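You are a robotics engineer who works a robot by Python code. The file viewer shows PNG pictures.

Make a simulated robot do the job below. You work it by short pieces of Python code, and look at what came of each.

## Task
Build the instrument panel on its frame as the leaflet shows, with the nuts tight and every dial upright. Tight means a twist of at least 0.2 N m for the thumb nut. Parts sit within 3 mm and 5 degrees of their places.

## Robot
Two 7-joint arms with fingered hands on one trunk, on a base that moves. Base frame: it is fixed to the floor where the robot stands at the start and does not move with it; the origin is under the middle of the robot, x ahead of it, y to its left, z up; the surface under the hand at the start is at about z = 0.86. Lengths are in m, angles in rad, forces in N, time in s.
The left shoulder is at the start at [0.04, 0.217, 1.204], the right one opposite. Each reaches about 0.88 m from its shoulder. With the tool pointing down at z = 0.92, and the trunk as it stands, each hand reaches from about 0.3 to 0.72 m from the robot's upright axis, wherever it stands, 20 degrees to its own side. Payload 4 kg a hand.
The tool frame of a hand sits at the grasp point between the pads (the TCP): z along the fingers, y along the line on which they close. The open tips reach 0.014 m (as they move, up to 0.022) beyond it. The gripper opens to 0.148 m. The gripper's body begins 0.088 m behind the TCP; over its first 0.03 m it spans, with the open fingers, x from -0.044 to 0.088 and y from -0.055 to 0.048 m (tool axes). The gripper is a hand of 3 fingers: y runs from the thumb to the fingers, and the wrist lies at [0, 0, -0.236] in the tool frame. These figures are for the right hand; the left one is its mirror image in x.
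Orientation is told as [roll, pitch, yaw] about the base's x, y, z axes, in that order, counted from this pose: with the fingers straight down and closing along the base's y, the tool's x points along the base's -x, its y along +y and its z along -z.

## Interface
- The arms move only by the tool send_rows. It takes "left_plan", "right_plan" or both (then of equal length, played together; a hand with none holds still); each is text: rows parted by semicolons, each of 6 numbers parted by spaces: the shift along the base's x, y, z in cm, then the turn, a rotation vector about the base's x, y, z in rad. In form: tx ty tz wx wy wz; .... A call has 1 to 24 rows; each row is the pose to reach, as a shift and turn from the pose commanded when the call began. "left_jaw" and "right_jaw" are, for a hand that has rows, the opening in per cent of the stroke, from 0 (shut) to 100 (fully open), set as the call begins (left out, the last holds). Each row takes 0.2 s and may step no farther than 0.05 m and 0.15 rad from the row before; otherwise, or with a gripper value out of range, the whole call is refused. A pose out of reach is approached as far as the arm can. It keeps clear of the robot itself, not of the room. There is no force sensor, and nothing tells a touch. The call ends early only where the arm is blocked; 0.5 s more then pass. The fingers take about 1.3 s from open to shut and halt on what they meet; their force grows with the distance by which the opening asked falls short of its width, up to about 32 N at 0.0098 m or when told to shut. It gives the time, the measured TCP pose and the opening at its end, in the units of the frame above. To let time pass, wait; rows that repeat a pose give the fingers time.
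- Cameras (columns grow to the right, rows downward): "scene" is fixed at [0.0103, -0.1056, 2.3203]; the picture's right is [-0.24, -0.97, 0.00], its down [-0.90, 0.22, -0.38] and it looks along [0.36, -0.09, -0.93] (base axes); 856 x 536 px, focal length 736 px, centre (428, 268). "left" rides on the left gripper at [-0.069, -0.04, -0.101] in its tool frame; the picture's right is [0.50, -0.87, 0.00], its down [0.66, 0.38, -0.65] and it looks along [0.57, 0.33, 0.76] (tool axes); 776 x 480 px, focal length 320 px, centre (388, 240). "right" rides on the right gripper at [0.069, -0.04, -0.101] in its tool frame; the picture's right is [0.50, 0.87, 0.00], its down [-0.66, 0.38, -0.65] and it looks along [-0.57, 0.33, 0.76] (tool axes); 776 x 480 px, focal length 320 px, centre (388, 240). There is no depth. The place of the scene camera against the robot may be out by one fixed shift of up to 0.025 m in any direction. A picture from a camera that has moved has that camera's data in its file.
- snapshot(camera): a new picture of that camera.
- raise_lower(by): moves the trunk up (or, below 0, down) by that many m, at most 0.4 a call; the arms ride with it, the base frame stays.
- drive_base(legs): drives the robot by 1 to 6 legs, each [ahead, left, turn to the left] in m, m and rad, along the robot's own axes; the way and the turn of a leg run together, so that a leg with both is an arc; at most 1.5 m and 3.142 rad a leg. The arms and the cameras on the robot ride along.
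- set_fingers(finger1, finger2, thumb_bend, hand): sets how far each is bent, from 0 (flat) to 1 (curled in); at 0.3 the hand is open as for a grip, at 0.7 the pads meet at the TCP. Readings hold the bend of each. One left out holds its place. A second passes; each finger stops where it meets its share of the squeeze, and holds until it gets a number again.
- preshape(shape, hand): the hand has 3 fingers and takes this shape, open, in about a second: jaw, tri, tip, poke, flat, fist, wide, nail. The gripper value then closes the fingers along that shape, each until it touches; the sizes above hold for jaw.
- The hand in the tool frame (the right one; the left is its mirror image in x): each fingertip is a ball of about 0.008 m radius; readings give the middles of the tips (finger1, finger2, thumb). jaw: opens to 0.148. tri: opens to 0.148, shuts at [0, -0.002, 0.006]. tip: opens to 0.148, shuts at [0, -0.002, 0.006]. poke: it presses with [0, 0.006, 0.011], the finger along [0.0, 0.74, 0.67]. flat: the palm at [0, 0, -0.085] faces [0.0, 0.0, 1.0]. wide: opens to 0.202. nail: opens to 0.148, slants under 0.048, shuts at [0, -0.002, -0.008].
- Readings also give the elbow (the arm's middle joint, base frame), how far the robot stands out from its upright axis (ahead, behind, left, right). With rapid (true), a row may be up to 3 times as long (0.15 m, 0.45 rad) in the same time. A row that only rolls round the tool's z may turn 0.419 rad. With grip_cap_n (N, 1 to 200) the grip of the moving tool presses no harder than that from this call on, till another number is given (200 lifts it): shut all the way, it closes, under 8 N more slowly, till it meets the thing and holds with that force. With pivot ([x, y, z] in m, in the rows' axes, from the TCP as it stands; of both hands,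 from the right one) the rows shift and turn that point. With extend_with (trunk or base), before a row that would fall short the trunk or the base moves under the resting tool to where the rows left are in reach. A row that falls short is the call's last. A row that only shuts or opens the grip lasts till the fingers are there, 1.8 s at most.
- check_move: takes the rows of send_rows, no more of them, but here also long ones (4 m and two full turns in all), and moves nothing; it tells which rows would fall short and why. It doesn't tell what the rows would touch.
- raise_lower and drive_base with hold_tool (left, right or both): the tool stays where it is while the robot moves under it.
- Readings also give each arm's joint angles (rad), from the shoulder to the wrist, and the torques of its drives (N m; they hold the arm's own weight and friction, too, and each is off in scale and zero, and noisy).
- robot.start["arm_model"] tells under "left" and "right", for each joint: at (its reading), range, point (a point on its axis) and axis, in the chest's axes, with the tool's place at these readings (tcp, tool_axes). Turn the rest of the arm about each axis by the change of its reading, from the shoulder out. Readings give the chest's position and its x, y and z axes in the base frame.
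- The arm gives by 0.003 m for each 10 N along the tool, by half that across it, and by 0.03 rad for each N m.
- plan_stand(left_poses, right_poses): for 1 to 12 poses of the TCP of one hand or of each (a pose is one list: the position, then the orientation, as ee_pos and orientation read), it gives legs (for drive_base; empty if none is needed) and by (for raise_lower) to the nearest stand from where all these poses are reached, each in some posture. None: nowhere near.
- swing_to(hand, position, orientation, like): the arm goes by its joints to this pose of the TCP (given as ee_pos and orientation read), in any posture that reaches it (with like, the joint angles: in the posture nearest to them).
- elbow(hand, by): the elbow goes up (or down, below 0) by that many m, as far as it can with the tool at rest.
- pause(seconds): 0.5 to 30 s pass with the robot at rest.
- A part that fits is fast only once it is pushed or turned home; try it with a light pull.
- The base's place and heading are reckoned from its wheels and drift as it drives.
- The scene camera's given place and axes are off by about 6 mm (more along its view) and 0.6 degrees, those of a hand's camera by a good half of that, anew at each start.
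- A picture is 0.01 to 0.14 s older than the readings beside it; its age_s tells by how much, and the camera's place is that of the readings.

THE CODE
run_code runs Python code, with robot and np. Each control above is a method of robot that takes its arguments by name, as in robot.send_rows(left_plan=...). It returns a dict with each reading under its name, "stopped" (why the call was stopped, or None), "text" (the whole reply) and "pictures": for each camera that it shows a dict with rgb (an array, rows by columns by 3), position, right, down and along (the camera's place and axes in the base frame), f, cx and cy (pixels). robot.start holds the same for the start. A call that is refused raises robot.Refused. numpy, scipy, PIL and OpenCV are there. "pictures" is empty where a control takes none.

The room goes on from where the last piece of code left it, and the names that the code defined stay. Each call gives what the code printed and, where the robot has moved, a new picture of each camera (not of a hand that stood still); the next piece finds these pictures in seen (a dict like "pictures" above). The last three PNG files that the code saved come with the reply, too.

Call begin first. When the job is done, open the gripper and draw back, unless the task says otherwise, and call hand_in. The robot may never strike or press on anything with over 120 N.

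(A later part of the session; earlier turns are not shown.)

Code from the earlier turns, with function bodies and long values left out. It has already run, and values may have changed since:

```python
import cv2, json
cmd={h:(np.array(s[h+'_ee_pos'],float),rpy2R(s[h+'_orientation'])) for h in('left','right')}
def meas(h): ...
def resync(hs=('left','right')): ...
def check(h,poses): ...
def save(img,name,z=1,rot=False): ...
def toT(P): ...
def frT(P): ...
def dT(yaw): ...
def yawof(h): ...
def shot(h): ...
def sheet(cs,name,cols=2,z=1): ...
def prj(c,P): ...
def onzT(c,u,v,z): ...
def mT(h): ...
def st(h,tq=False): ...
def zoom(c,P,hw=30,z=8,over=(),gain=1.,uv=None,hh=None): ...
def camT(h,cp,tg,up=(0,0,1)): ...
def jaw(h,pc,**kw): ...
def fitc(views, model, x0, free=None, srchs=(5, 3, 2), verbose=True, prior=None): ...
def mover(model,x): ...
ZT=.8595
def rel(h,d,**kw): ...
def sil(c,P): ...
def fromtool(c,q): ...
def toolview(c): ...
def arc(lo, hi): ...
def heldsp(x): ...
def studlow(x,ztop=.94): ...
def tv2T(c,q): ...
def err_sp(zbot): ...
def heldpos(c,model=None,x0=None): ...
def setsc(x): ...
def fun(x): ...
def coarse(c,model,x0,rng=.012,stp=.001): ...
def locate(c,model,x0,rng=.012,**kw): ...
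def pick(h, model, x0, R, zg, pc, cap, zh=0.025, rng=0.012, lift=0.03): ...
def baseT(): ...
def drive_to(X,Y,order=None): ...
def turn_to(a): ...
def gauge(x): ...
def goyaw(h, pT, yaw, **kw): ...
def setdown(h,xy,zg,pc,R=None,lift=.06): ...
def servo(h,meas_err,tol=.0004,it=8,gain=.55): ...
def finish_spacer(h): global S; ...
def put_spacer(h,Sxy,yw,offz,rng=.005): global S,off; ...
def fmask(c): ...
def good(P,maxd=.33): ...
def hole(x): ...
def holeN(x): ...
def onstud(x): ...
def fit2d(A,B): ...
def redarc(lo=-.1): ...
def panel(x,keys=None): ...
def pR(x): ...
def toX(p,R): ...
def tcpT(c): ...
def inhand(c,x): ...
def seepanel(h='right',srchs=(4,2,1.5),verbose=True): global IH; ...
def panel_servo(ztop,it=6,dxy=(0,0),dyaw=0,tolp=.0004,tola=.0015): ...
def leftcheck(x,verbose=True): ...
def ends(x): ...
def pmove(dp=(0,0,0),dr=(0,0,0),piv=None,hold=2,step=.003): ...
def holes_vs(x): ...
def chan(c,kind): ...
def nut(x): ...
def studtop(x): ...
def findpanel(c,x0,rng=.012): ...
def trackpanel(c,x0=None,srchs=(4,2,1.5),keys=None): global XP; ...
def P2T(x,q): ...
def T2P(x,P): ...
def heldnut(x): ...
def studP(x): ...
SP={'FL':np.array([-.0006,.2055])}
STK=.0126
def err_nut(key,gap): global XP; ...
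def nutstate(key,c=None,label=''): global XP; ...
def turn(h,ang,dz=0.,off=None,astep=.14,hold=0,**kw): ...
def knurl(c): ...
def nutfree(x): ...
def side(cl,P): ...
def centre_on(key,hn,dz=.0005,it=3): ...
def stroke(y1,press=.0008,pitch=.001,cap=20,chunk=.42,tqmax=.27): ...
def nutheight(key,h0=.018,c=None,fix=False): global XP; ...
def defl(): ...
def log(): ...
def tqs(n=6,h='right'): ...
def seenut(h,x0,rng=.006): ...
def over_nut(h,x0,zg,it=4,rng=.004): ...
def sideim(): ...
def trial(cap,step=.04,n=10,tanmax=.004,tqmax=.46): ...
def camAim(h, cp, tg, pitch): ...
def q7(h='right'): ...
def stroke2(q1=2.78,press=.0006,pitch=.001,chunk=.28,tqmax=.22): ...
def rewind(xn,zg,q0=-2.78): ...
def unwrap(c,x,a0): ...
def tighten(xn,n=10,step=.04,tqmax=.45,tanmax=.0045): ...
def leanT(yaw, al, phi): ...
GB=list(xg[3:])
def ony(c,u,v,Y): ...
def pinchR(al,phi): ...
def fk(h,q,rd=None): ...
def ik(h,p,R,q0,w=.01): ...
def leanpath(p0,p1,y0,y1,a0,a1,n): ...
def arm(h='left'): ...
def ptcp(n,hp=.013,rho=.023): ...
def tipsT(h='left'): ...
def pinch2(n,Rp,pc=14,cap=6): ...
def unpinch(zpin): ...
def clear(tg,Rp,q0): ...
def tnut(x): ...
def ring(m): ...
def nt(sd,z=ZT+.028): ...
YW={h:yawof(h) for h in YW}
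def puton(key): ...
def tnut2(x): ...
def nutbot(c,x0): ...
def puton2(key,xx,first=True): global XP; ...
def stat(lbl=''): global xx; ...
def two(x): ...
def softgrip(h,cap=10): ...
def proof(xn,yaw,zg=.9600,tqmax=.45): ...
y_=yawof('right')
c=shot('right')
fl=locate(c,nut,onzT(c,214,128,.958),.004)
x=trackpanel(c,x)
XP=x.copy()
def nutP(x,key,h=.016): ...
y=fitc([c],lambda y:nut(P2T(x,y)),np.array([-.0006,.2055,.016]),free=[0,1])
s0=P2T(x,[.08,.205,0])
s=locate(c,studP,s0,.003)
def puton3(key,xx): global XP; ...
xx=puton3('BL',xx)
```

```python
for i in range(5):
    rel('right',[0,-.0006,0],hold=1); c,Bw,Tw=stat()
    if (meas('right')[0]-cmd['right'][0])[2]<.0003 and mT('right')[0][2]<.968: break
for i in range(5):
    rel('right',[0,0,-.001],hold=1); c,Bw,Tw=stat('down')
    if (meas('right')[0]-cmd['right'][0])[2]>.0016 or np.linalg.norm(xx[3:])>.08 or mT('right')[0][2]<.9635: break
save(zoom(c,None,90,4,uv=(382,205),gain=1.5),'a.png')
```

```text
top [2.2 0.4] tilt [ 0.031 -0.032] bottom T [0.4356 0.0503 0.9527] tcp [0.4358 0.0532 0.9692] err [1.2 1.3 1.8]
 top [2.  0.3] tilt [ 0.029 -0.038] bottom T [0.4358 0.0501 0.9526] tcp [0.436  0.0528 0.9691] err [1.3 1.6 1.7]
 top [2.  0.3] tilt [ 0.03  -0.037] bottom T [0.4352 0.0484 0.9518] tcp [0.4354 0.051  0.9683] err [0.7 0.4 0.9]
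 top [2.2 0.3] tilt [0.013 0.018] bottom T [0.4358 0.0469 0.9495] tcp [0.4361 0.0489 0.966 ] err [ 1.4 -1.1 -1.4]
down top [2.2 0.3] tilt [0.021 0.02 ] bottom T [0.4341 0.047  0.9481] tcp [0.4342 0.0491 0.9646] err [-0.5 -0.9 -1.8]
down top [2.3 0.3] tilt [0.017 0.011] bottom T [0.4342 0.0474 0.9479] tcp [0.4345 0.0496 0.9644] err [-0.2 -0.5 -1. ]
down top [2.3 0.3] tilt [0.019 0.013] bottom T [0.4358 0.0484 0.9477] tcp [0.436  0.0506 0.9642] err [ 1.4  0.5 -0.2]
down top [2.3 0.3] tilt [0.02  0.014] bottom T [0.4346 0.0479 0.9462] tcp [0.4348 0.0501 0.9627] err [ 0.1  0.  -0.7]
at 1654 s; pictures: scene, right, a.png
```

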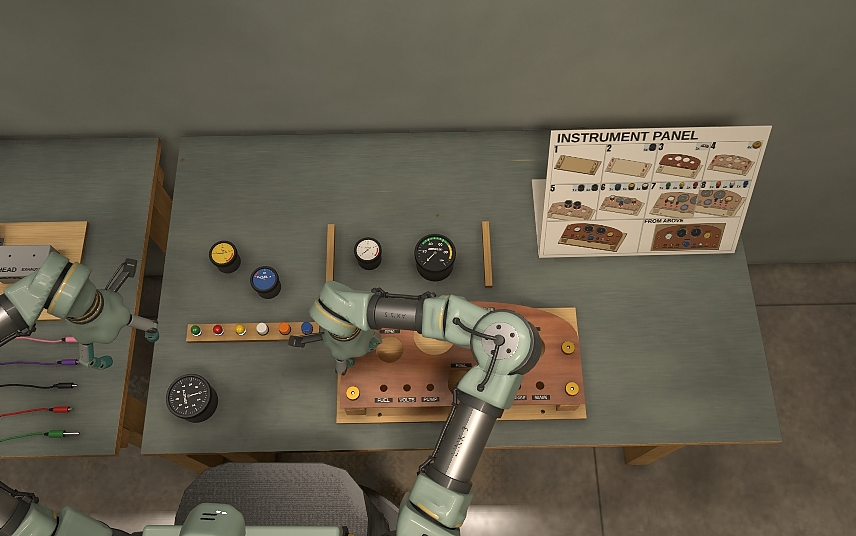

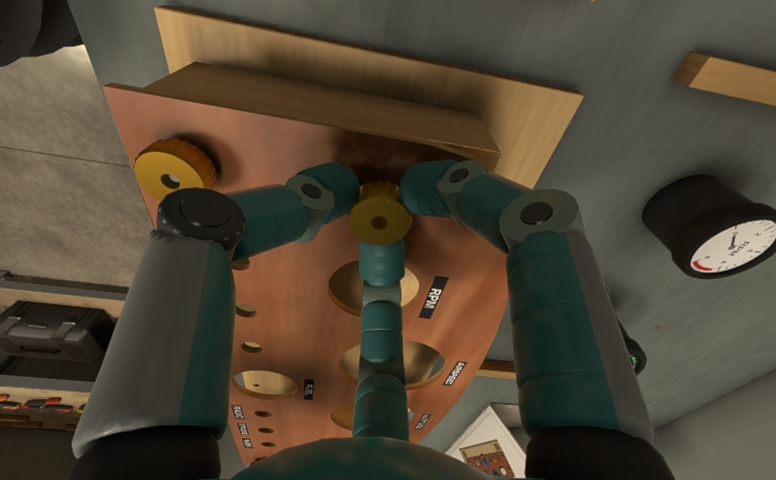

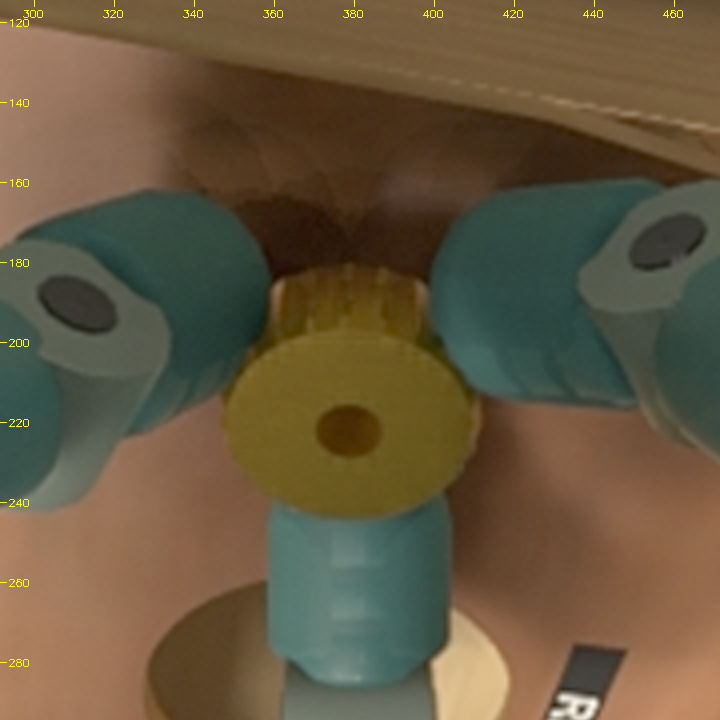

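```python
jaw('right',20,grip_cap_n=7); jaw('right',30); resync(['right'])
xn=np.array([.435,.0485,.9628]); ims=[]
xn=rewind(xn,xn[2]+.0008)
for k in range(4):
    softgrip('right',10); log()
    hit,a=stroke2(press=.0007)
    xn[2]-=.001*a/6.283
    if hit: break
    xn=rewind(xn,max(xn[2]+.001,.9598)); c=shot('right'); ims.append(zoom(c,xn,45,4,mover(nutfree,xn),gain=1.5))
sheet(ims,'a.png',4); print(hit,xn)
```

```text
nut [0.4336 0.0499 0.9628] [108.     0.42   0.62] e [-1.7  0.  -0.3]
 nut [0.4335 0.0505 0.9628] [108.     0.46   0.66] e [-0.3  0.7  0.6]
 nut [0.4346 0.0503 0.9628] [108.     0.49   0.65] e [ 0.8  0.1 -0.9]
 nut [0.4339 0.0486 0.9628] [108.     0.39   0.64] e [-0.6 -0.3  0.8]
yaw 5.27 tq7 0.01 w 0.0228 rad [18.  18.  17.6] tan [-0.1  0.5 -0.3] z [5.6 5.8 4.8] err [ 1.6 -0.7 -1.5] yawerr 0.002
tq7 [0.13, 0.11, 0.13, 0.0, 0.14, 0.14, 0.02, 0.05, 0.12, 0.1, 0.14, 0.14, 0.1, 0.05, 0.14, 0.14, 0.07, 0.1, 0.1, 0.13, 0.1]
yaw -0.47 tq7 0.10 w 0.0221 rad [17.1 17.9 18.1] tan [0.  0.5 0. ] z [5.9 5.9 5.3] err [ 1.5 -1.  -0.4] yawerr 0.003
 nut [0.4345 0.0497 0.9619] [107.     0.73   0.47] e [-0.5  0.1 -1.3]
 nut [0.4335 0.0498 0.9619] [107.     0.6    0.55] e [ 0.2 -0.4 -0.4]
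yaw 5.08 tq7 0.08 w 0.0192 rad [17.8 19.7 17.8] tan [ 0.6 -0.9  0.1] z [5.8 5.5 6.1] err [-0.8 -0.5  0.1] yawerr -0.001
tq7 [0.14, 0.13, 0.14, 0.12, 0.12, 0.13, 0.11, 0.12, 0.13, 0.13, 0.12, 0.12, 0.12, 0.13, 0.13, 0.13, 0.14, 0.02, 0.08, 0.12, 0.15]
yaw -0.48 tq7 0.15 w 0.0190 rad [17.7 18.8 17.9] tan [0.7 1.2 0. ] z [5.6 5.8 6.1] err [-0.2 -1.  -0.1] yawerr -0.003
 nut [0.4349 0.0497 0.961 ] [107.     0.58   0.59] e [ 0.8  0.6 -0.8]
 nut [0.4346 0.0507 0.961 ] [106.     0.6    0.57] e [-0.5  0.6  0.7]
 nut [0.4345 0.0498 0.961 ] [108.     0.66   0.56] e [ 0.3 -0.1 -0.3]
yaw 5.08 tq7 0.03 w 0.0220 rad [18.6 19.  17.5] tan [-0.4 -0.3  0.2] z [6.3 5.9 6.1] err [ 0.1 -1.4 -0.8] yawerr -0.003
tq7 [0.12, 0.12, 0.14, 0.14, 0.13, 0.12, 0.12, 0.11, 0.12, 0.12, 0.12, 0.13, 0.12, 0.1, 0.13, 0.08, 0.1, 0.13, 0.13, 0.11]
yaw -0.46 tq7 0.11 w 0.0225 rad [17.2 18.9 17.6] tan [-0.7  0.1 -0.1] z [5.1 5.6 4.9] err [ 0.2 -1.6 -0.6] yawerr -0.002
 nut [0.4332 0.05   0.9601] [108.     0.54   0.59] e [-0.1 -0.9  0.6]
 nut [0.4341 0.0503 0.9601] [108.     0.54   0.56] e [ 1.2 -1.  -1.3]
 nut [0.4344 0.0498 0.9601] [108.     0.51   0.58] e [-0.5  1.1  0.1]
 nut [0.4343 0.0497 0.9601] [105.     0.53   0.58] e [-0.5  1.2  0.1]
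yaw 5.08 tq7 0.05 w 0.0264 rad [17.7 20.  17.5] tan [-0.1 -0.2  0.5] z [3.5 5.2 5.3] err [-0.2 -0.6  0.3] yawerr 0.002
tq7 [0.12, 0.12, 0.02, 0.13, 0.05, 0.12, 0.13, 0.13, 0.13, 0.12, 0.11, 0.13, 0.11, 0.12, 0.12, 0.13, 0.1, 0.13, 0.02, 0.09, 0.07]
yaw -0.47 tq7 0.07 w 0.0257 rad [16.6 19.4 17.2] tan [-0.3  0.4 -0.5] z [4.4 4.5 5.1] err [-1.  -0.8 -0.5] yawerr 0.006
 nut [0.4334 0.0497 0.9592] [103.     0.6    0.56] e [ 0.2 -1.5 -0.9]
 nut [0.4342 0.0497 0.9592] [106.     0.56   0.6 ] e [ 0.4 -0.4 -0.6]
False [0.4342 0.0497 0.9592]
at 1800 s; pictures: scene, right, a.png
```

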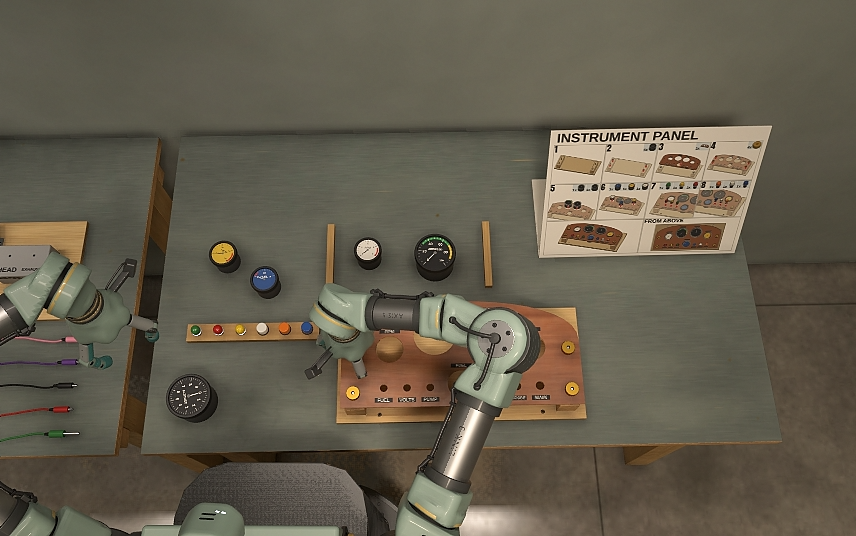

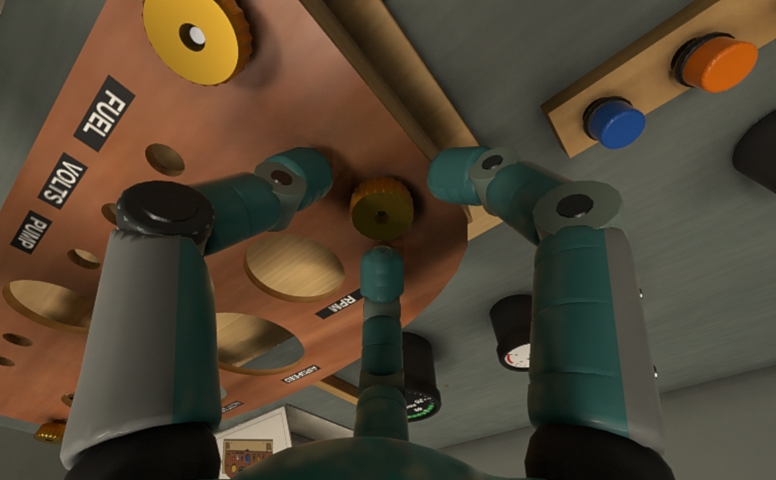

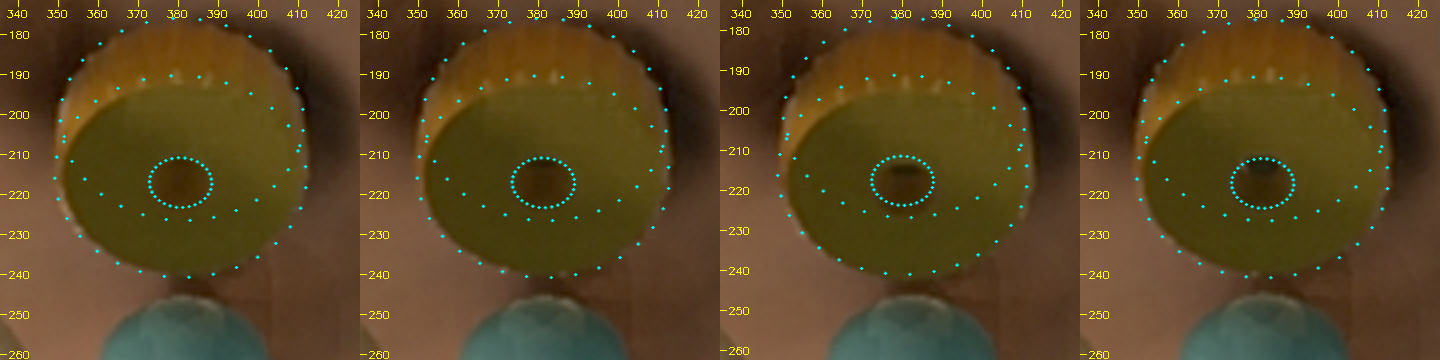

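```python
for k in range(3):
    softgrip('right',11); log()
    hit,a=stroke2(press=.0001,pitch=.0006)
    xn[2]=max(.9585,xn[2]-.001*a/6.283)
    if hit: break
    xn=rewind(xn,.9598)
print(hit,xn,q7())
if hit and q7()<2.:
    T_=tighten(xn,n=22,step=.07,tqmax=.445); save(tighten.pic,'a.png')
```

```text
yaw 5.08 tq7 0.02 w 0.0215 rad [18.3 18.9 18.5] tan [-0.4  0.2  0.4] z [4.7 6.6 6.3] err [ 1.2 -0.4 -1.6] yawerr -0.010
tq7 [0.13, 0.04, 0.13, 0.03, 0.01, 0.13, 0.14, 0.1, 0.14, 0.28]
yaw 2.28 tq7 0.28 w 0.0187 rad [17.8 16.4 16.4] tan [-2.3 -1.5 -0.3] z [5.2 5.1 5.9] err [ 1.3 -0.  -0.4] yawerr -0.004
True [0.4342 0.0497 0.9588] 0.176
yaw 2.21 tq7 0.28 w 0.0187 rad [17.8 16.4 16.4] tan [-2.3 -1.5 -0.3] z [5.2 5.1 5.9] err [ 1.4  0.1 -0.4] yawerr -0.000
yaw 2.14 tq7 0.28 w 0.0198 rad [17.3 15.6 15.7] tan [-1.4 -1.5  0.4] z [4.6 4.5 4.7] err [ 1.6  0.1 -0.6] yawerr 0.001
yaw 2.07 tq7 0.32 w 0.0193 rad [17.3 15.6 15.5] tan [-0.9 -1.5  0.2] z [4.5 4.5 6.4] err [ 1.6 -0.1 -0.6] yawerr -0.002
yaw 2.00 tq7 0.25 w 0.0191 rad [17.3 16.6 15.5] tan [-0.9  0.4  0.2] z [4.5 4.4 6.4] err [ 1.1  0.2 -0.4] yawerr 0.003
yaw 1.93 tq7 0.25 w 0.0181 rad [17.3 16.6 15.5] tan [-0.9  0.4  0.2] z [4.5 4.4 6.4] err [ 1.1  0.4 -0.2] yawerr 0.002
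yaw 1.86 tq7 0.29 w 0.0186 rad [17.3 16.6 15.5] tan [-0.9  0.4  0.2] z [4.5 4.4 6.4] err [ 1.   0.6 -0.3] yawerr -0.002
yaw 1.79 tq7 0.27 w 0.0187 rad [17.3 16.6 15.5] tan [-0.9  0.4  0.2] z [4.5 4.4 6.4] err [ 1.   0.6 -0.3] yawerr -0.002
yaw 1.72 tq7 0.35 w 0.0192 rad [17.3 16.6 15.5] tan [-0.9  0.4  0.2] z [4.5 4.4 6.4] err [ 0.8  0.4 -0.4] yawerr 0.002
yaw 1.65 tq7 0.35 w 0.0183 rad [17.3 16.6 16.5] tan [-0.9  0.4 -0.5] z [4.5 4.4 5.5] err [ 0.8  0.3 -0.3] yawerr 0.005
yaw 1.58 tq7 0.43 w 0.0193 rad [17.3 16.6 16.5] tan [-0.9  0.4 -0.5] z [4.5 4.4 5.5] err [ 0.6  0.4 -0.3] yawerr -0.000
yaw 1.51 tq7 0.39 w 0.0195 rad [17.3 16.6 16.5] tan [-0.9  0.4 -0.5] z [4.5 4.4 5.5] err [ 0.6  0.5 -0.3] yawerr 0.008
yaw 1.44 tq7 0.40 w 0.0192 rad [16.1 16.6 16.5] tan [-1.3  0.4 -0.5] z [5.2 4.4 5.5] err [ 0.7  0.6 -0.2] yawerr -0.001
yaw 1.37 tq7 0.38 w 0.0193 rad [16.1 16.6 16.5] tan [-1.3  0.4 -0.5] z [5.2 4.4 5.5] err [ 0.9  0.5 -0.2] yawerr 0.003
yaw 1.30 tq7 0.45 w 0.0192 rad [16.1 16.6 16.5] tan [-1.3  0.4 -0.5] z [5.2 4.4 5.5] err [ 0.8  0.7 -0.2] yawerr 0.007
at 1828 s; pictures: scene, right, a.png
```

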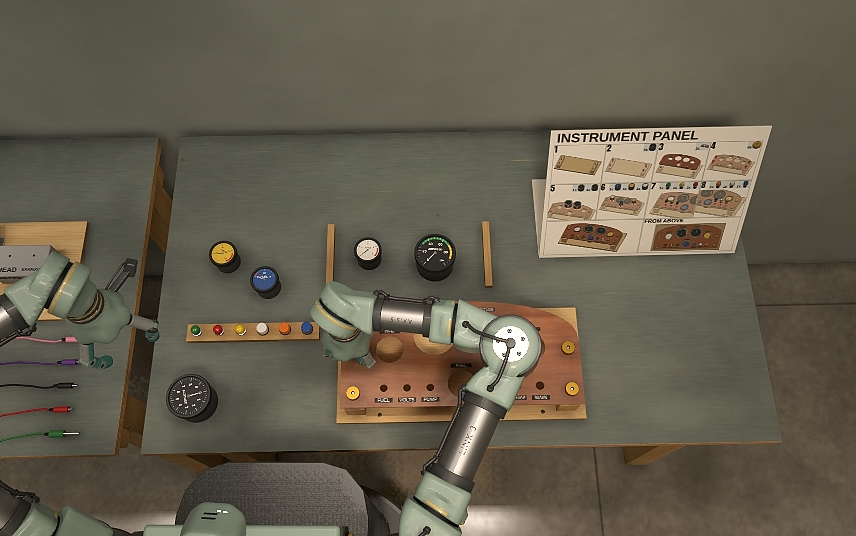

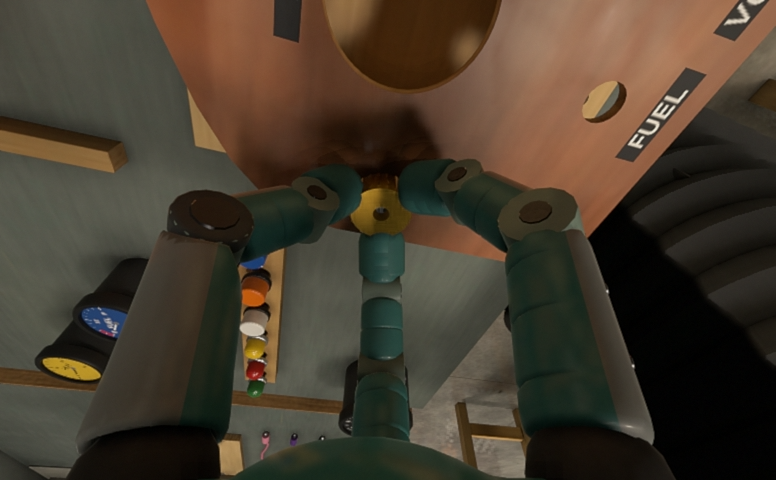

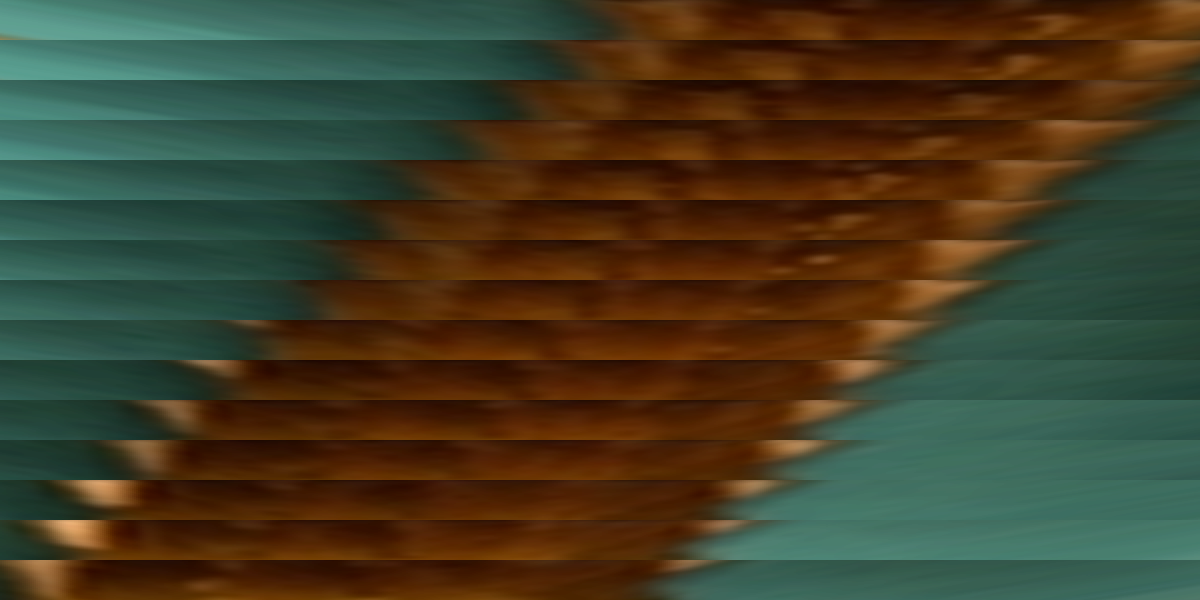

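```python
xb=proof(np.array([.4342,.0497,.9585]),2.2,zg=.9595); p1=tighten.pic.copy()
print(check('right',[(frT([.354,.049,.99]),dT(2.2)),(frT([.354,.049,.96]),dT(2.2))]).split('\n')[0])
xf=proof(np.array([.354,.049,.9585]),2.2,zg=.9595); save(np.concatenate([p1,np.zeros((10,1200,3),np.uint8),tighten.pic]),'a.png')
```

```text
nut [0.4355 0.0496 0.9585] [107.     0.49   0.75] e [ -0.1  -1.2 -17.7]
 nut [0.4351 0.0496 0.9585] [108.     0.49   0.69] e [ 0.4  0.5 -3.4]
 nut [0.436  0.0492 0.9585] [107.     0.43   0.76] e [  0.3   0.9 -11.8]
 nut [0.4365 0.0507 0.9585] [107.     0.44   0.66] e [-0.2 -0.3 -3. ]
 nut [0.4363 0.0489 0.9585] [107.     0.42   0.8 ] e [ 0.2 -0.1 -0.2]
yaw 2.20 tq7 -0.01 w 0.0209 rad [19.  18.9 17.5] tan [0.5 0.7 0.2] z [6.3 5.7 5.9] err [ 1.6 -0.7 -0.1] yawerr -0.008
yaw 2.16 tq7 0.11 w 0.0209 rad [19.  20.  17.5] tan [ 0.5 -0.1  0.2] z [6.3 6.2 5.9] err [ 1.6 -0.7 -0.2] yawerr 0.001
yaw 2.11 tq7 0.11 w 0.0208 rad [19.  18.6 16.9] tan [ 0.5 -0.9 -0.6] z [6.3 6.  6. ] err [ 1.6 -0.5 -0.3] yawerr 0.002
yaw 2.07 tq7 0.19 w 0.0202 rad [18.2 18.6 16.9] tan [-0.5 -0.9 -0.6] z [5.1 6.  6. ] err [ 1.1 -0.2 -0.4] yawerr -0.001
yaw 2.02 tq7 0.22 w 0.0201 rad [18.2 17.7 16.9] tan [-0.5 -1.  -0.6] z [5.1 5.5 6. ] err [ 1.  -0.2 -0.4] yawerr -0.000
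yaw 1.98 tq7 0.34 w 0.0201 rad [18.2 17.7 16.9] tan [-0.5 -1.  -0.6] z [5.1 5.5 6. ] err [ 1.  -0.3 -0.4] yawerr 0.005
yaw 1.93 tq7 0.35 w 0.0198 rad [18.2 17.7 16.9] tan [-0.5 -1.  -0.6] z [5.1 5.5 6. ] err [ 0.9 -0.  -0.4] yawerr 0.002
yaw 1.89 tq7 0.46 w 0.0206 rad [19.2 17.7 16.9] tan [-1.7 -1.  -0.6] z [4.9 5.5 6. ] err [ 1.1  0.1 -0.5] yawerr 0.002
every row is in reach
 nut [0.3554 0.0491 0.9585] [110.     0.44   0.75] e [  1.8   0.7 -17.7]
 nut [0.3552 0.0491 0.9585] [106.     0.4    0.78] e [-0.1 -1.1 -2.3]
 nut [0.3556 0.0497 0.9585] [108.     0.43   0.72] e [ -0.3   0.5 -13.2]
 nut [0.3551 0.0499 0.9585] [106.     0.51   0.76] e [-0.2 -0.2 -2.4]
 nut [0.3559 0.0478 0.9585] [107.     0.34   0.81] e [ 0.7 -0.1  1.4]
 nut [0.355  0.0493 0.9585] [107.     0.44   0.77] e [-0.9  0.4 -1.1]
yaw 2.20 tq7 0.05 w 0.0232 rad [18.3 20.2 17.2] tan [-0.4 -0.6  0.5] z [5.1 4.9 5.2] err [-0.2 -1.2 -1.9] yawerr 0.005
yaw 2.16 tq7 0.11 w 0.0231 rad [18.3 19.2 18.5] tan [-0.4 -0.4 -0.7] z [5.1 5.2 6.3] err [-0.3 -1.3 -1.7] yawerr 0.006
yaw 2.11 tq7 0.11 w 0.0232 rad [17.8 19.2 17.8] tan [-1.2 -0.4  0.2] z [4.8 5.2 4.7] err [-0.3 -1.2 -1.7] yawerr 0.004
yaw 2.07 tq7 0.07 w 0.0222 rad [18.1 19.2 17.8] tan [-0.8 -0.4  0.2] z [5.9 5.2 4.7] err [-0.2 -1.  -2. ] yawerr 0.007
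yaw 2.02 tq7 0.16 w 0.0222 rad [18.1 19.2 17.2] tan [-0.8 -0.4 -0.6] z [5.9 5.2 4.4] err [-0.2 -0.9 -1.8] yawerr 0.003
yaw 1.98 tq7 0.26 w 0.0222 rad [17.9 19.2 17.2] tan [-0.2 -0.4 -0.6] z [5.4 5.2 4.4] err [-0.2 -1.2 -1.8] yawerr 0.009
yaw 1.93 tq7 0.20 w 0.0221 rad [17.9 19.2 17.2] tan [-0.2 -0.4 -0.6] z [5.4 5.2 4.4] err [-0.1 -1.2 -1.7] yawerr 0.005
yaw 1.89 tq7 0.28 w 0.0221 rad [17.9 19.2 17.2] tan [-0.2 -0.4 -0.6] z [5.4 5.2 4.4] err [-0.1 -1.2 -1.6] yawerr 0.009
yaw 1.84 tq7 0.36 w 0.0219 rad [17.9 18.3 17.2] tan [-0.2  0.4 -0.6] z [5.4 4.6 4.4] err [-0.3 -1.1 -1.6] yawerr 0.007
yaw 1.80 tq7 0.37 w 0.0219 rad [17.9 18.3 17.2] tan [-0.2  0.4 -0.6] z [5.4 4.6 4.4] err [-0.4 -1.  -1.7] yawerr 0.006
yaw 1.75 tq7 0.44 w 0.0219 rad [17.7 18.3 17.2] tan [-0.3  0.4 -0.6] z [5.6 4.6 4.4] err [-0.3 -0.9 -1.6] yawerr 0.009
yaw 1.71 tq7 0.49 w 0.0219 rad [17.9 18.3 17.2] tan [-1.4  0.4 -0.6] z [5.2 4.6 4.4] err [-0.2 -0.9 -1.8] yawerr 0.009
at 1868 s; pictures: scene, right, a.png
```

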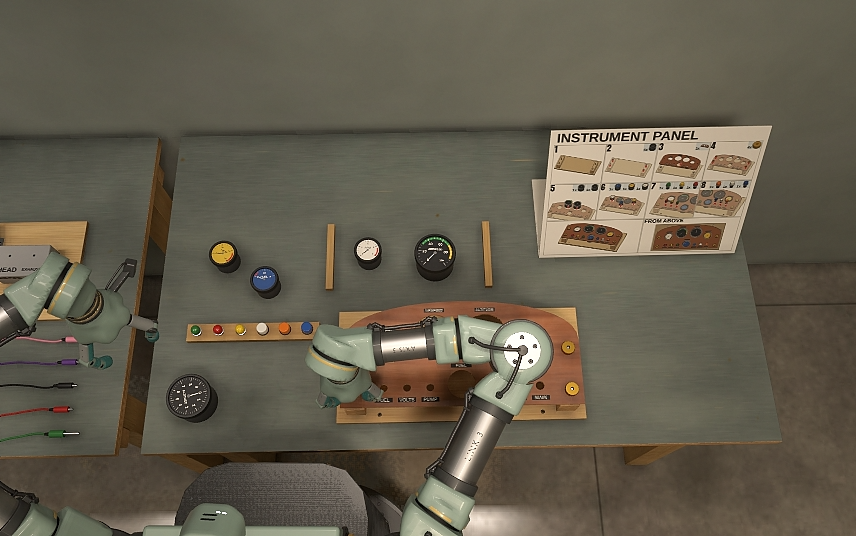

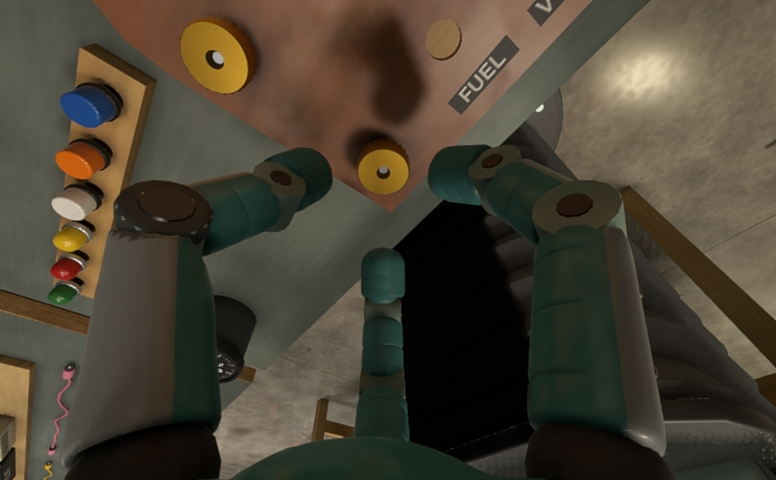

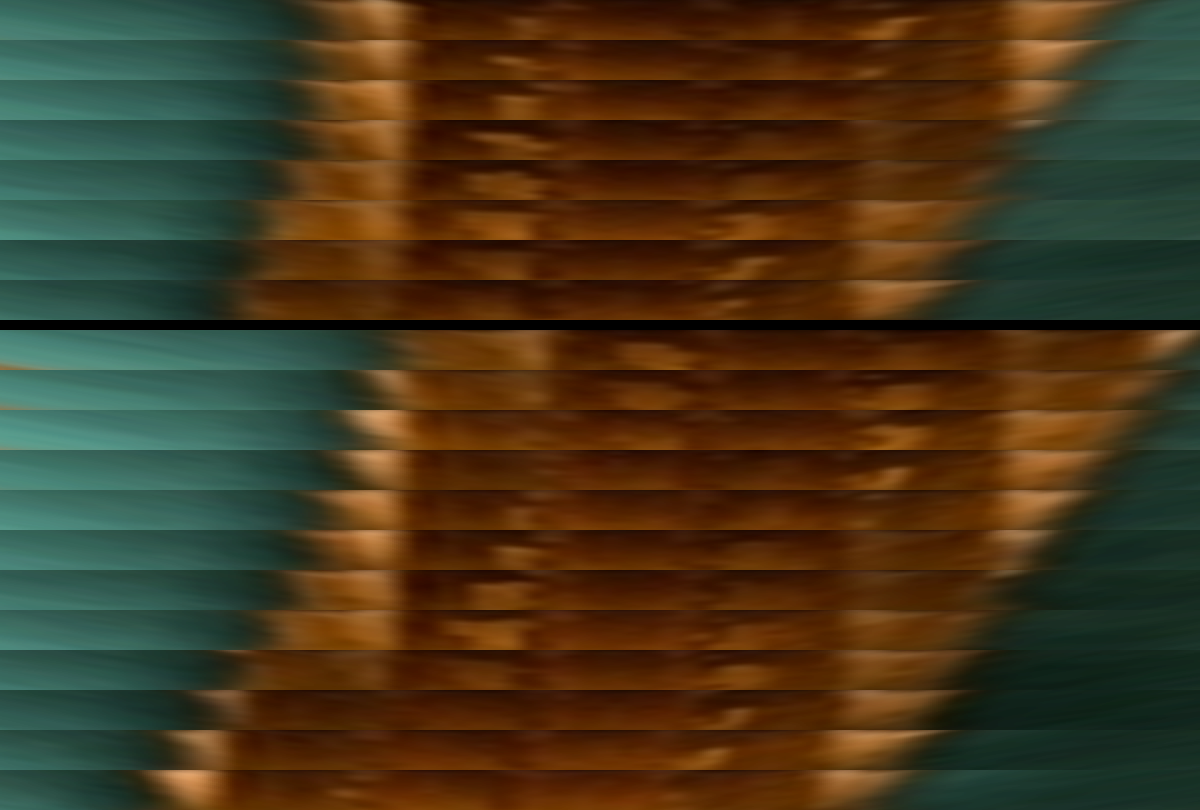

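```python
goyaw('right',[.42,-.03,1.05],2.2)
drive_to(0.005,.05); resync(['left','right']); 
def syncyaw():
    for h in YW: y_=yawof(h); YW[h]=y_+2*np.pi*round((YW[h]-y_)/(2*np.pi))
syncyaw()
V=[]
for yw in (3.0,1.0,-.6):
    goyaw('right',[.655,-.115,1.0 if not V else .965],yw,jaw=74); goyaw('right',[.655,-.115,.955],yw,hold=2); V.append(shot('right')); st('right')
xg=locate(V[1],gauge,np.r_[.655,-.115,ZT,GB],.012)
xg=fitc(V,gauge,xg,free=[0,1,2,3,4,5,6],srchs=(6,4,3,2))
sheet([zoom(c,xg[:3]+[0,0,.045],105,3,mover(gauge,xg),gain=2.) for c in V],'a.png',3)
```

```text
base [0.0179, 0.0434, -0.241] T [0.0077 0.0463] -0.8082828626528386
right T [ 0.655  -0.1143  0.9543] yaw 3.001 err mm [-0.   0.7 -0.7] mrad [2. 5. 1.] w 0.1061 q [1.749, 0.244, -1.918, 0.845, -1.784, 1.761, -1.435]
right T [ 0.6549 -0.1156  0.9544] yaw 0.999 err mm [-0.1 -0.6 -0.6] mrad [-2. -1. -1.] w 0.1061 q [1.723, 0.258, -1.84, 0.855, -1.878, 1.805, 0.559]
right T [ 0.6544 -0.1168  0.955 ] yaw -0.600 err mm [-0.6 -1.8  0. ] mrad [-1.  3. -0.] w 0.1061 q [1.691, 0.265, -1.747, 0.853, -1.983, 1.866, 2.14]
fit [ 0.6536 -0.1094  0.8595  0.0654  0.039   0.042   0.012 ] n 70 med 0.19 in 0.81
fit [ 0.6535 -0.1097  0.869   0.0559  0.0407  0.0423  0.0088] n 183 med 0.44 in 0.67
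at 1884 s; pictures: scene, right, left, a.png
```

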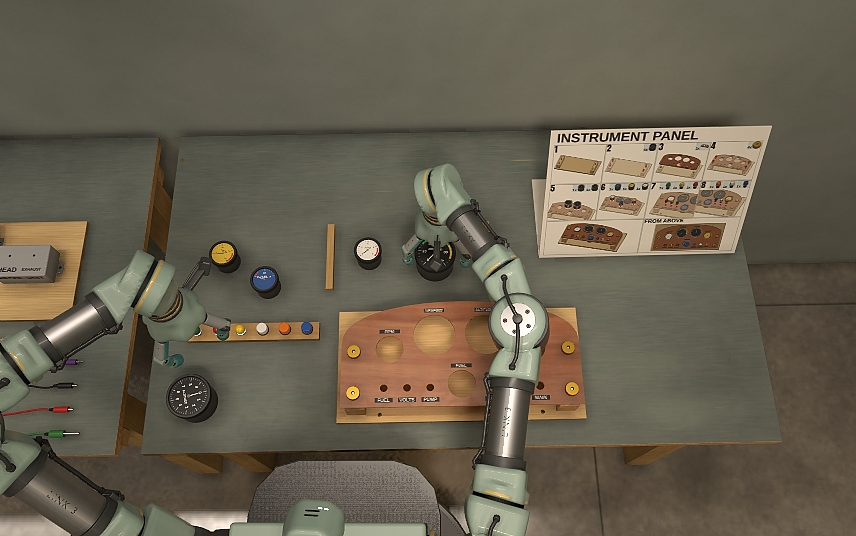

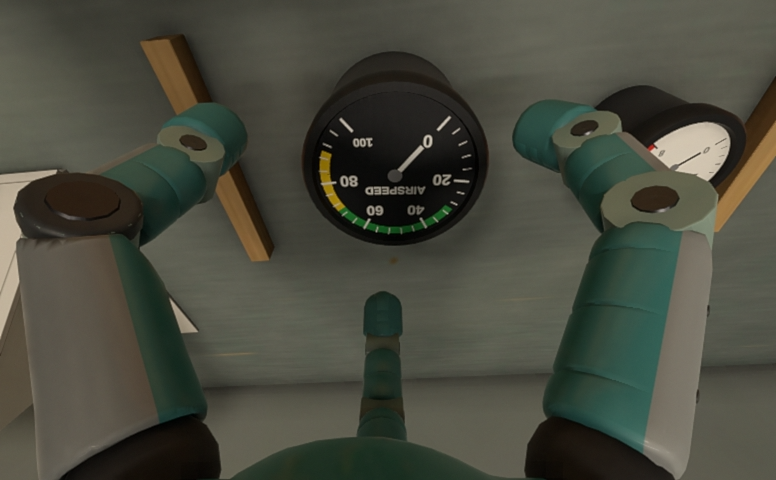

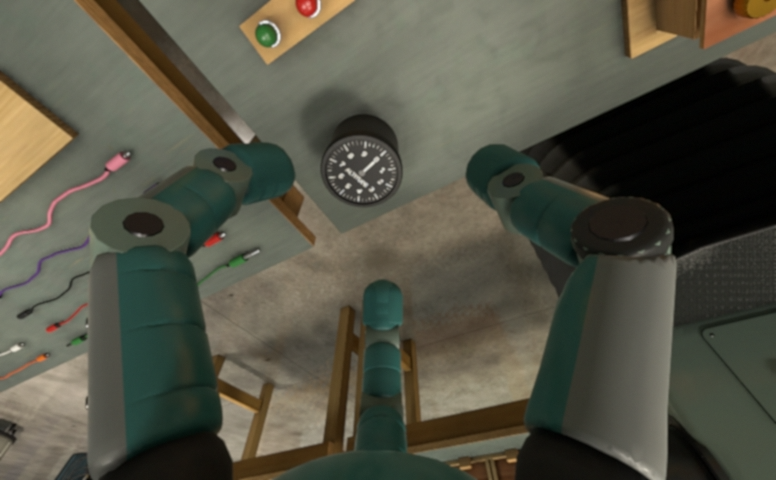

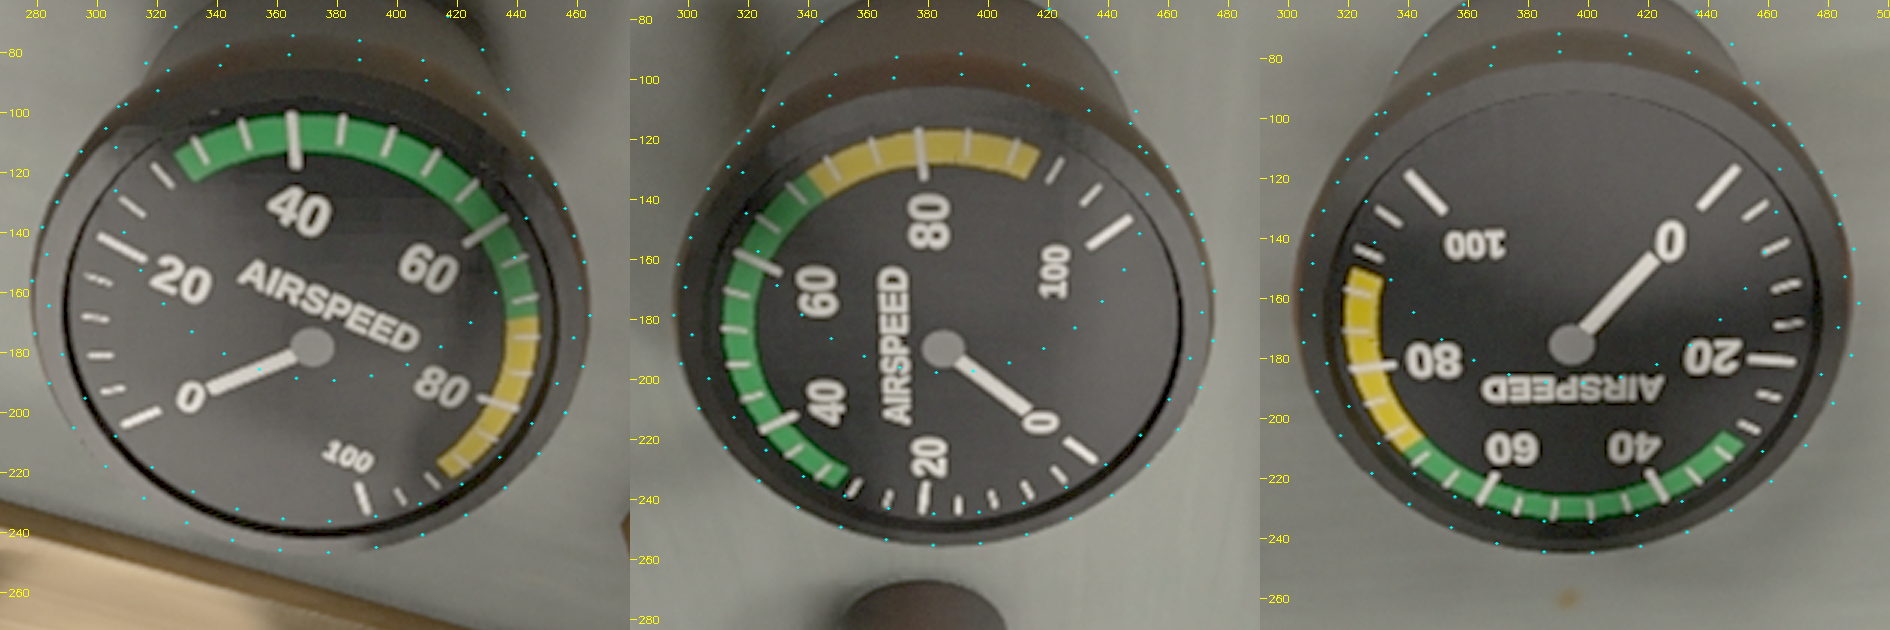

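```python
xg=fitc(V,gauge,np.r_[xg[:2],.8605,.0645,.0392,.0423,.010],free=[0,1,3,4,5,6],srchs=(4,3,2))
goyaw('right',[.655,-.115,1.0],-.6); goyaw('right',[.60,-.16,1.0],.8)
p,R=camT('right',[.60,-.36,.96],[.66,-.07,.93],up=(0,0,-1)); print(toT(p),[toT(R[:,i]) for i in range(3)])
p,R=camT('right',[.60,-.36,.96],[.66,-.07,.93]); print(toT(p),[toT(R[:,i]) for i in range(3)]); print(toT(p+R@[0,0,-.236]))
```

```text
fit [ 0.6536 -0.1097  0.8605  0.0643  0.0391  0.0423  0.0086] n 183 med 0.43 in 0.69
[ 0.6253 -0.2352  0.9533] [array([ 0.3912, -0.5855,  0.7101]), array([ 0.9055,  0.1068, -0.4107]), array([0.1646, 0.8036, 0.572 ])]
[ 0.6261 -0.2366  0.9411] [array([-0.6182, -0.5118, -0.5966]), array([-0.7733,  0.5323,  0.3446]), array([ 0.1412,  0.6743, -0.7248])]
[ 0.5928 -0.3957  1.1121]
at 1888 s; pictures: scene, right
```

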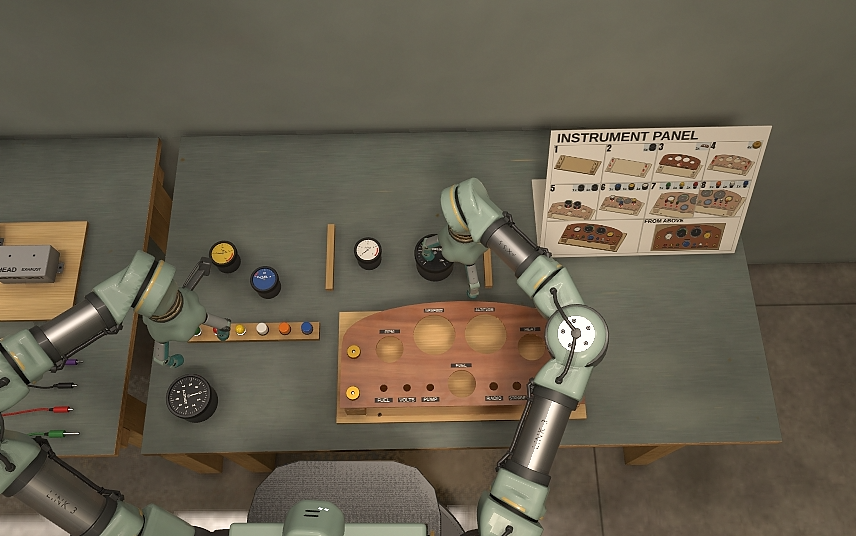

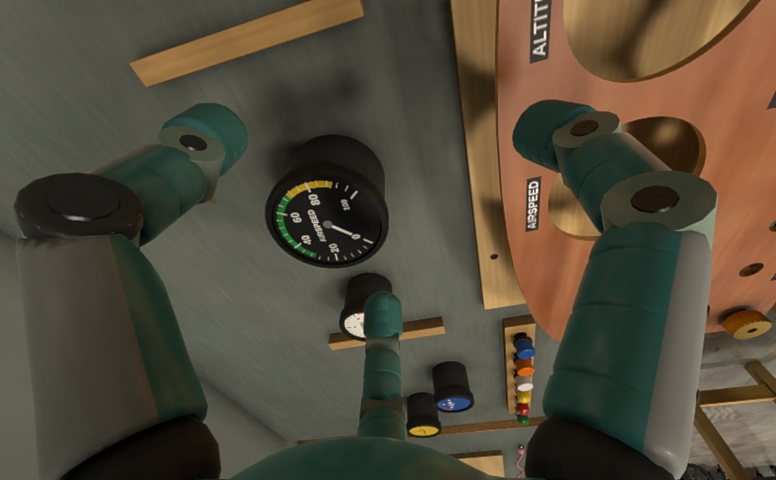

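```python
goyaw('right',[.625,-.24,.965],.95,jaw=60,hold=2); cS=shot('right')
def gauge2(x): return gauge(x)+[([x[0],x[1],x[2]+z],x[7],'g',1,sil) for z in (.012,.02,.028,.036)]
xg2=fitc(V+[cS],gauge2,np.r_[xg,.0395],free=[0,1,2,3,4,5,6,7],srchs=(4,3,2))
xs=fitc([cS],gauge2,xg2,free=[0,1,4,7],srchs=(3,2))
save(zoom(cS,xg[:3]+[0,0,.033],75,7,mover(gauge,xs),gain=2.2),'a.png')
```

```text
fit [ 0.6536 -0.1098  0.8619  0.0634  0.0394  0.042   0.0113  0.0396] n 302 med 0.49 in 0.62
fit [ 0.654  -0.1099  0.8619  0.0634  0.0394  0.042   0.0113  0.0397] n 83 med 0.13 in 0.86
at 1890 s; pictures: scene, right, a.png
```

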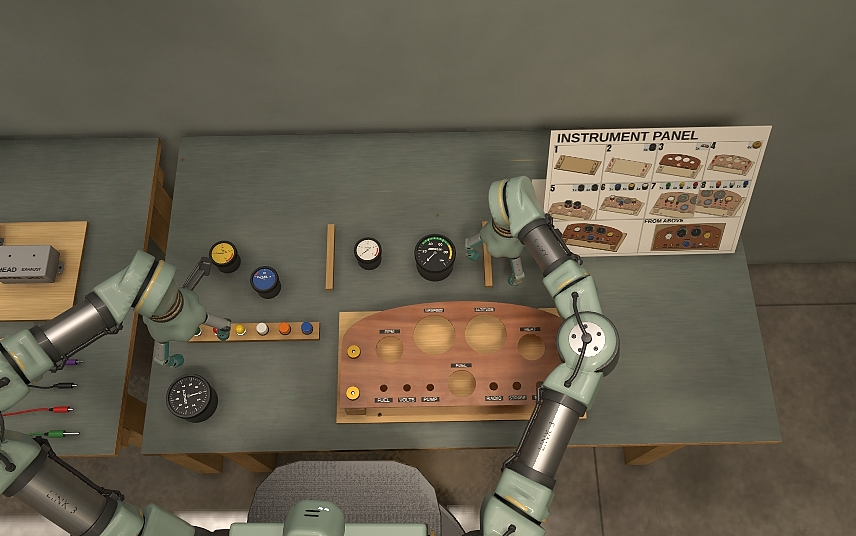

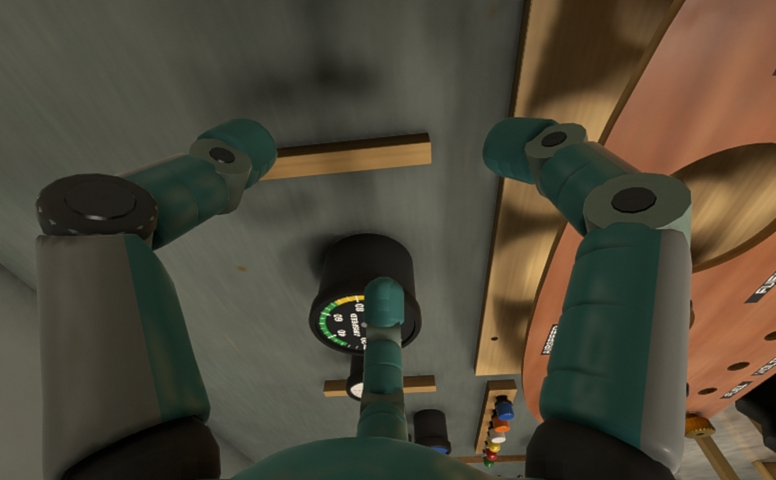

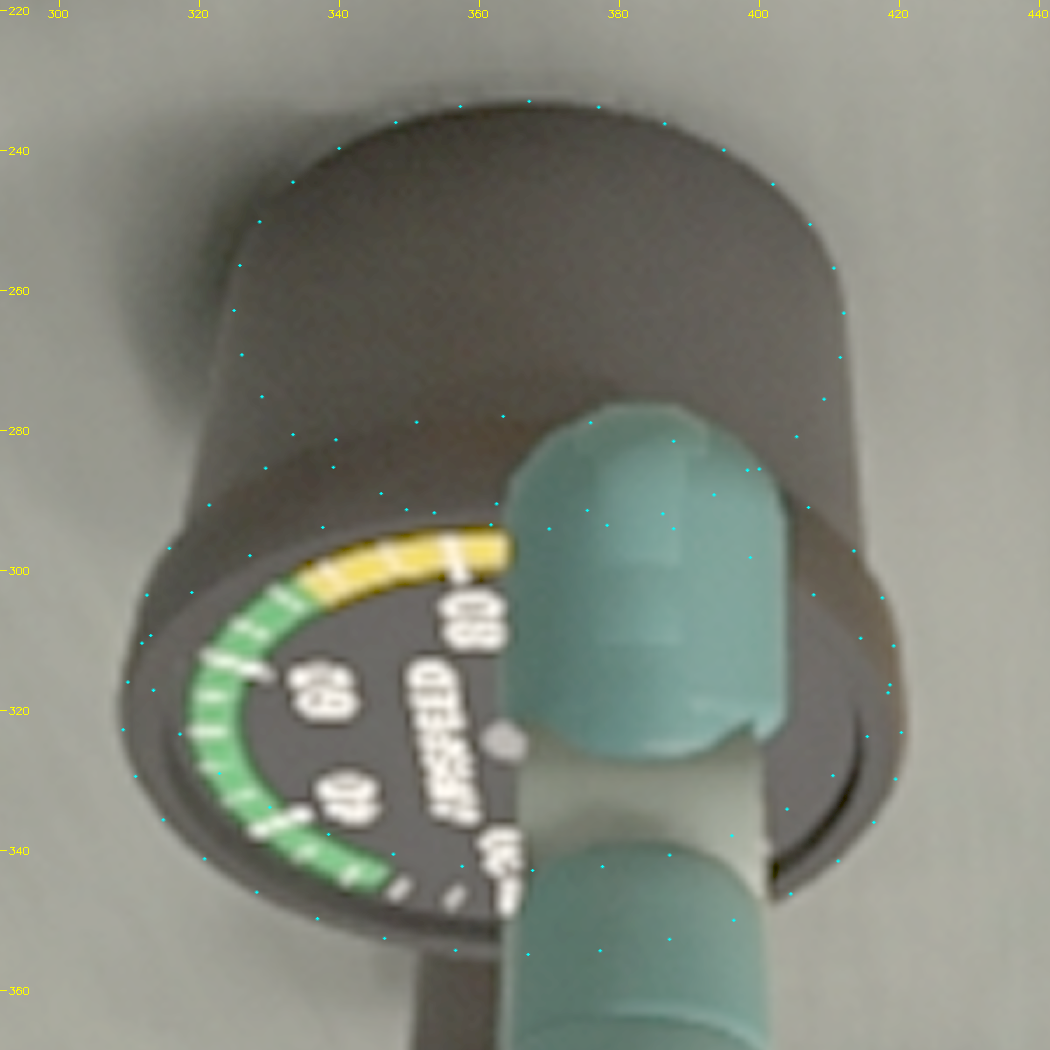

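```python
GBig=dict(H=.0645,rb=.0396,rz=.0422,hz=.0155)
def dialimg(c,C,Rm=np.eye(3),r=.045,res=.0002):
    n=int(r/res); g=np.arange(-n,n+1)*res
    P=np.asarray(C)+(-g[:,None,None])*Rm[:,0]+(-g[None,:,None])*Rm[:,1]
    uv=prj(c,P).astype(np.float32); return cv2.remap(c['rgb'],uv[...,0],uv[...,1],cv2.INTER_CUBIC)
from scipy.optimize import minimize
from scipy.ndimage import map_coordinates,gaussian_filter
DIAL={'air':(np.radians(-135+54*np.arange(6)),(.0295,.035),1),'alt':(np.radians(36*np.arange(10)),(.0295,.035),1)}
def dialfit(c,C,kind,Rm=np.eye(3),th0=0.,rng=.25,draw=False):
    # returns the dial's turn to the left (rad) about Rm's z, from Rm's x
    A,(r0,r1),sg=DIAL[kind]; res=.0002; R_=.045 if r1>.025 else .03; im=dialimg(c,C,Rm,R_,res); n=im.shape[0]//2
    I=im.astype(float).min(2) if sg>0 else im.astype(float)[...,:2].mean(2); I=sg*(gaussian_filter(I,1.5)-gaussian_filter(I,7))
    rr=np.linspace(r0,r1,8)
    def pts(y):
        a=A[:,None]-y[0]; return n+y[1]-rr*y[3]*np.cos(a)/res,n+y[2]+rr*y[3]*np.sin(a)/res
    f=lambda y:-map_coordinates(I,[p.ravel() for p in pts(y)],order=1).mean()
    best=min(((f([t,i,j,1]),t,i,j) for t in th0+np.arange(-rng,rng,.01) for i in range(-12,13,3) for j in range(-12,13,3)))
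    s=minimize(lambda y:f([y[0],y[1],y[2],1]),best[1:],method='Nelder-Mead',options=dict(initial_simplex=np.array(best[1:])+np.array([[0,0,0],[.01,0,0],[0,1.5,0],[0,0,1.5]])))
    y=np.r_[s.x,1]; im=(255*(im/255.)**(1/1.3)).astype(np.uint8)
    for i,j in zip(*[p[:,[0,-1]].ravel() for p in pts(y)]): cv2.circle(im,(int(j*16),int(i*16)),24,(255,0,255),-1,cv2.LINE_AA,4)
    cv2.line(im,(0,n),(2*n,n),(0,255,255),1); cv2.line(im,(n,0),(n,2*n),(0,255,255),1)
    dialfit.pic=im; dialfit.info=(-s.fun,-y[1]*res,-y[2]*res); return y[0]
ims=[]
for c in V:
    th=dialfit(c,[xg[0],xg[1],.9232],'air'); print(np.degrees(th),dialfit.info); ims.append(dialfit.pic)
sheet(ims,'a.png',3)
```

```text
-1.2395272468260303 (np.float64(38.06062923983023), np.float64(-0.0012758841751133157), np.float64(-0.0014084249035719231))
-1.5307646028919522 (np.float64(42.56024834812216), np.float64(-0.0006787214840263888), np.float64(-0.0008517295108637306))
-1.5588681644216265 (np.float64(42.34549107795952), np.float64(-0.0008701930605317227), np.float64(-0.0023603615196874563))
at 1890 s; pictures: a.png
```

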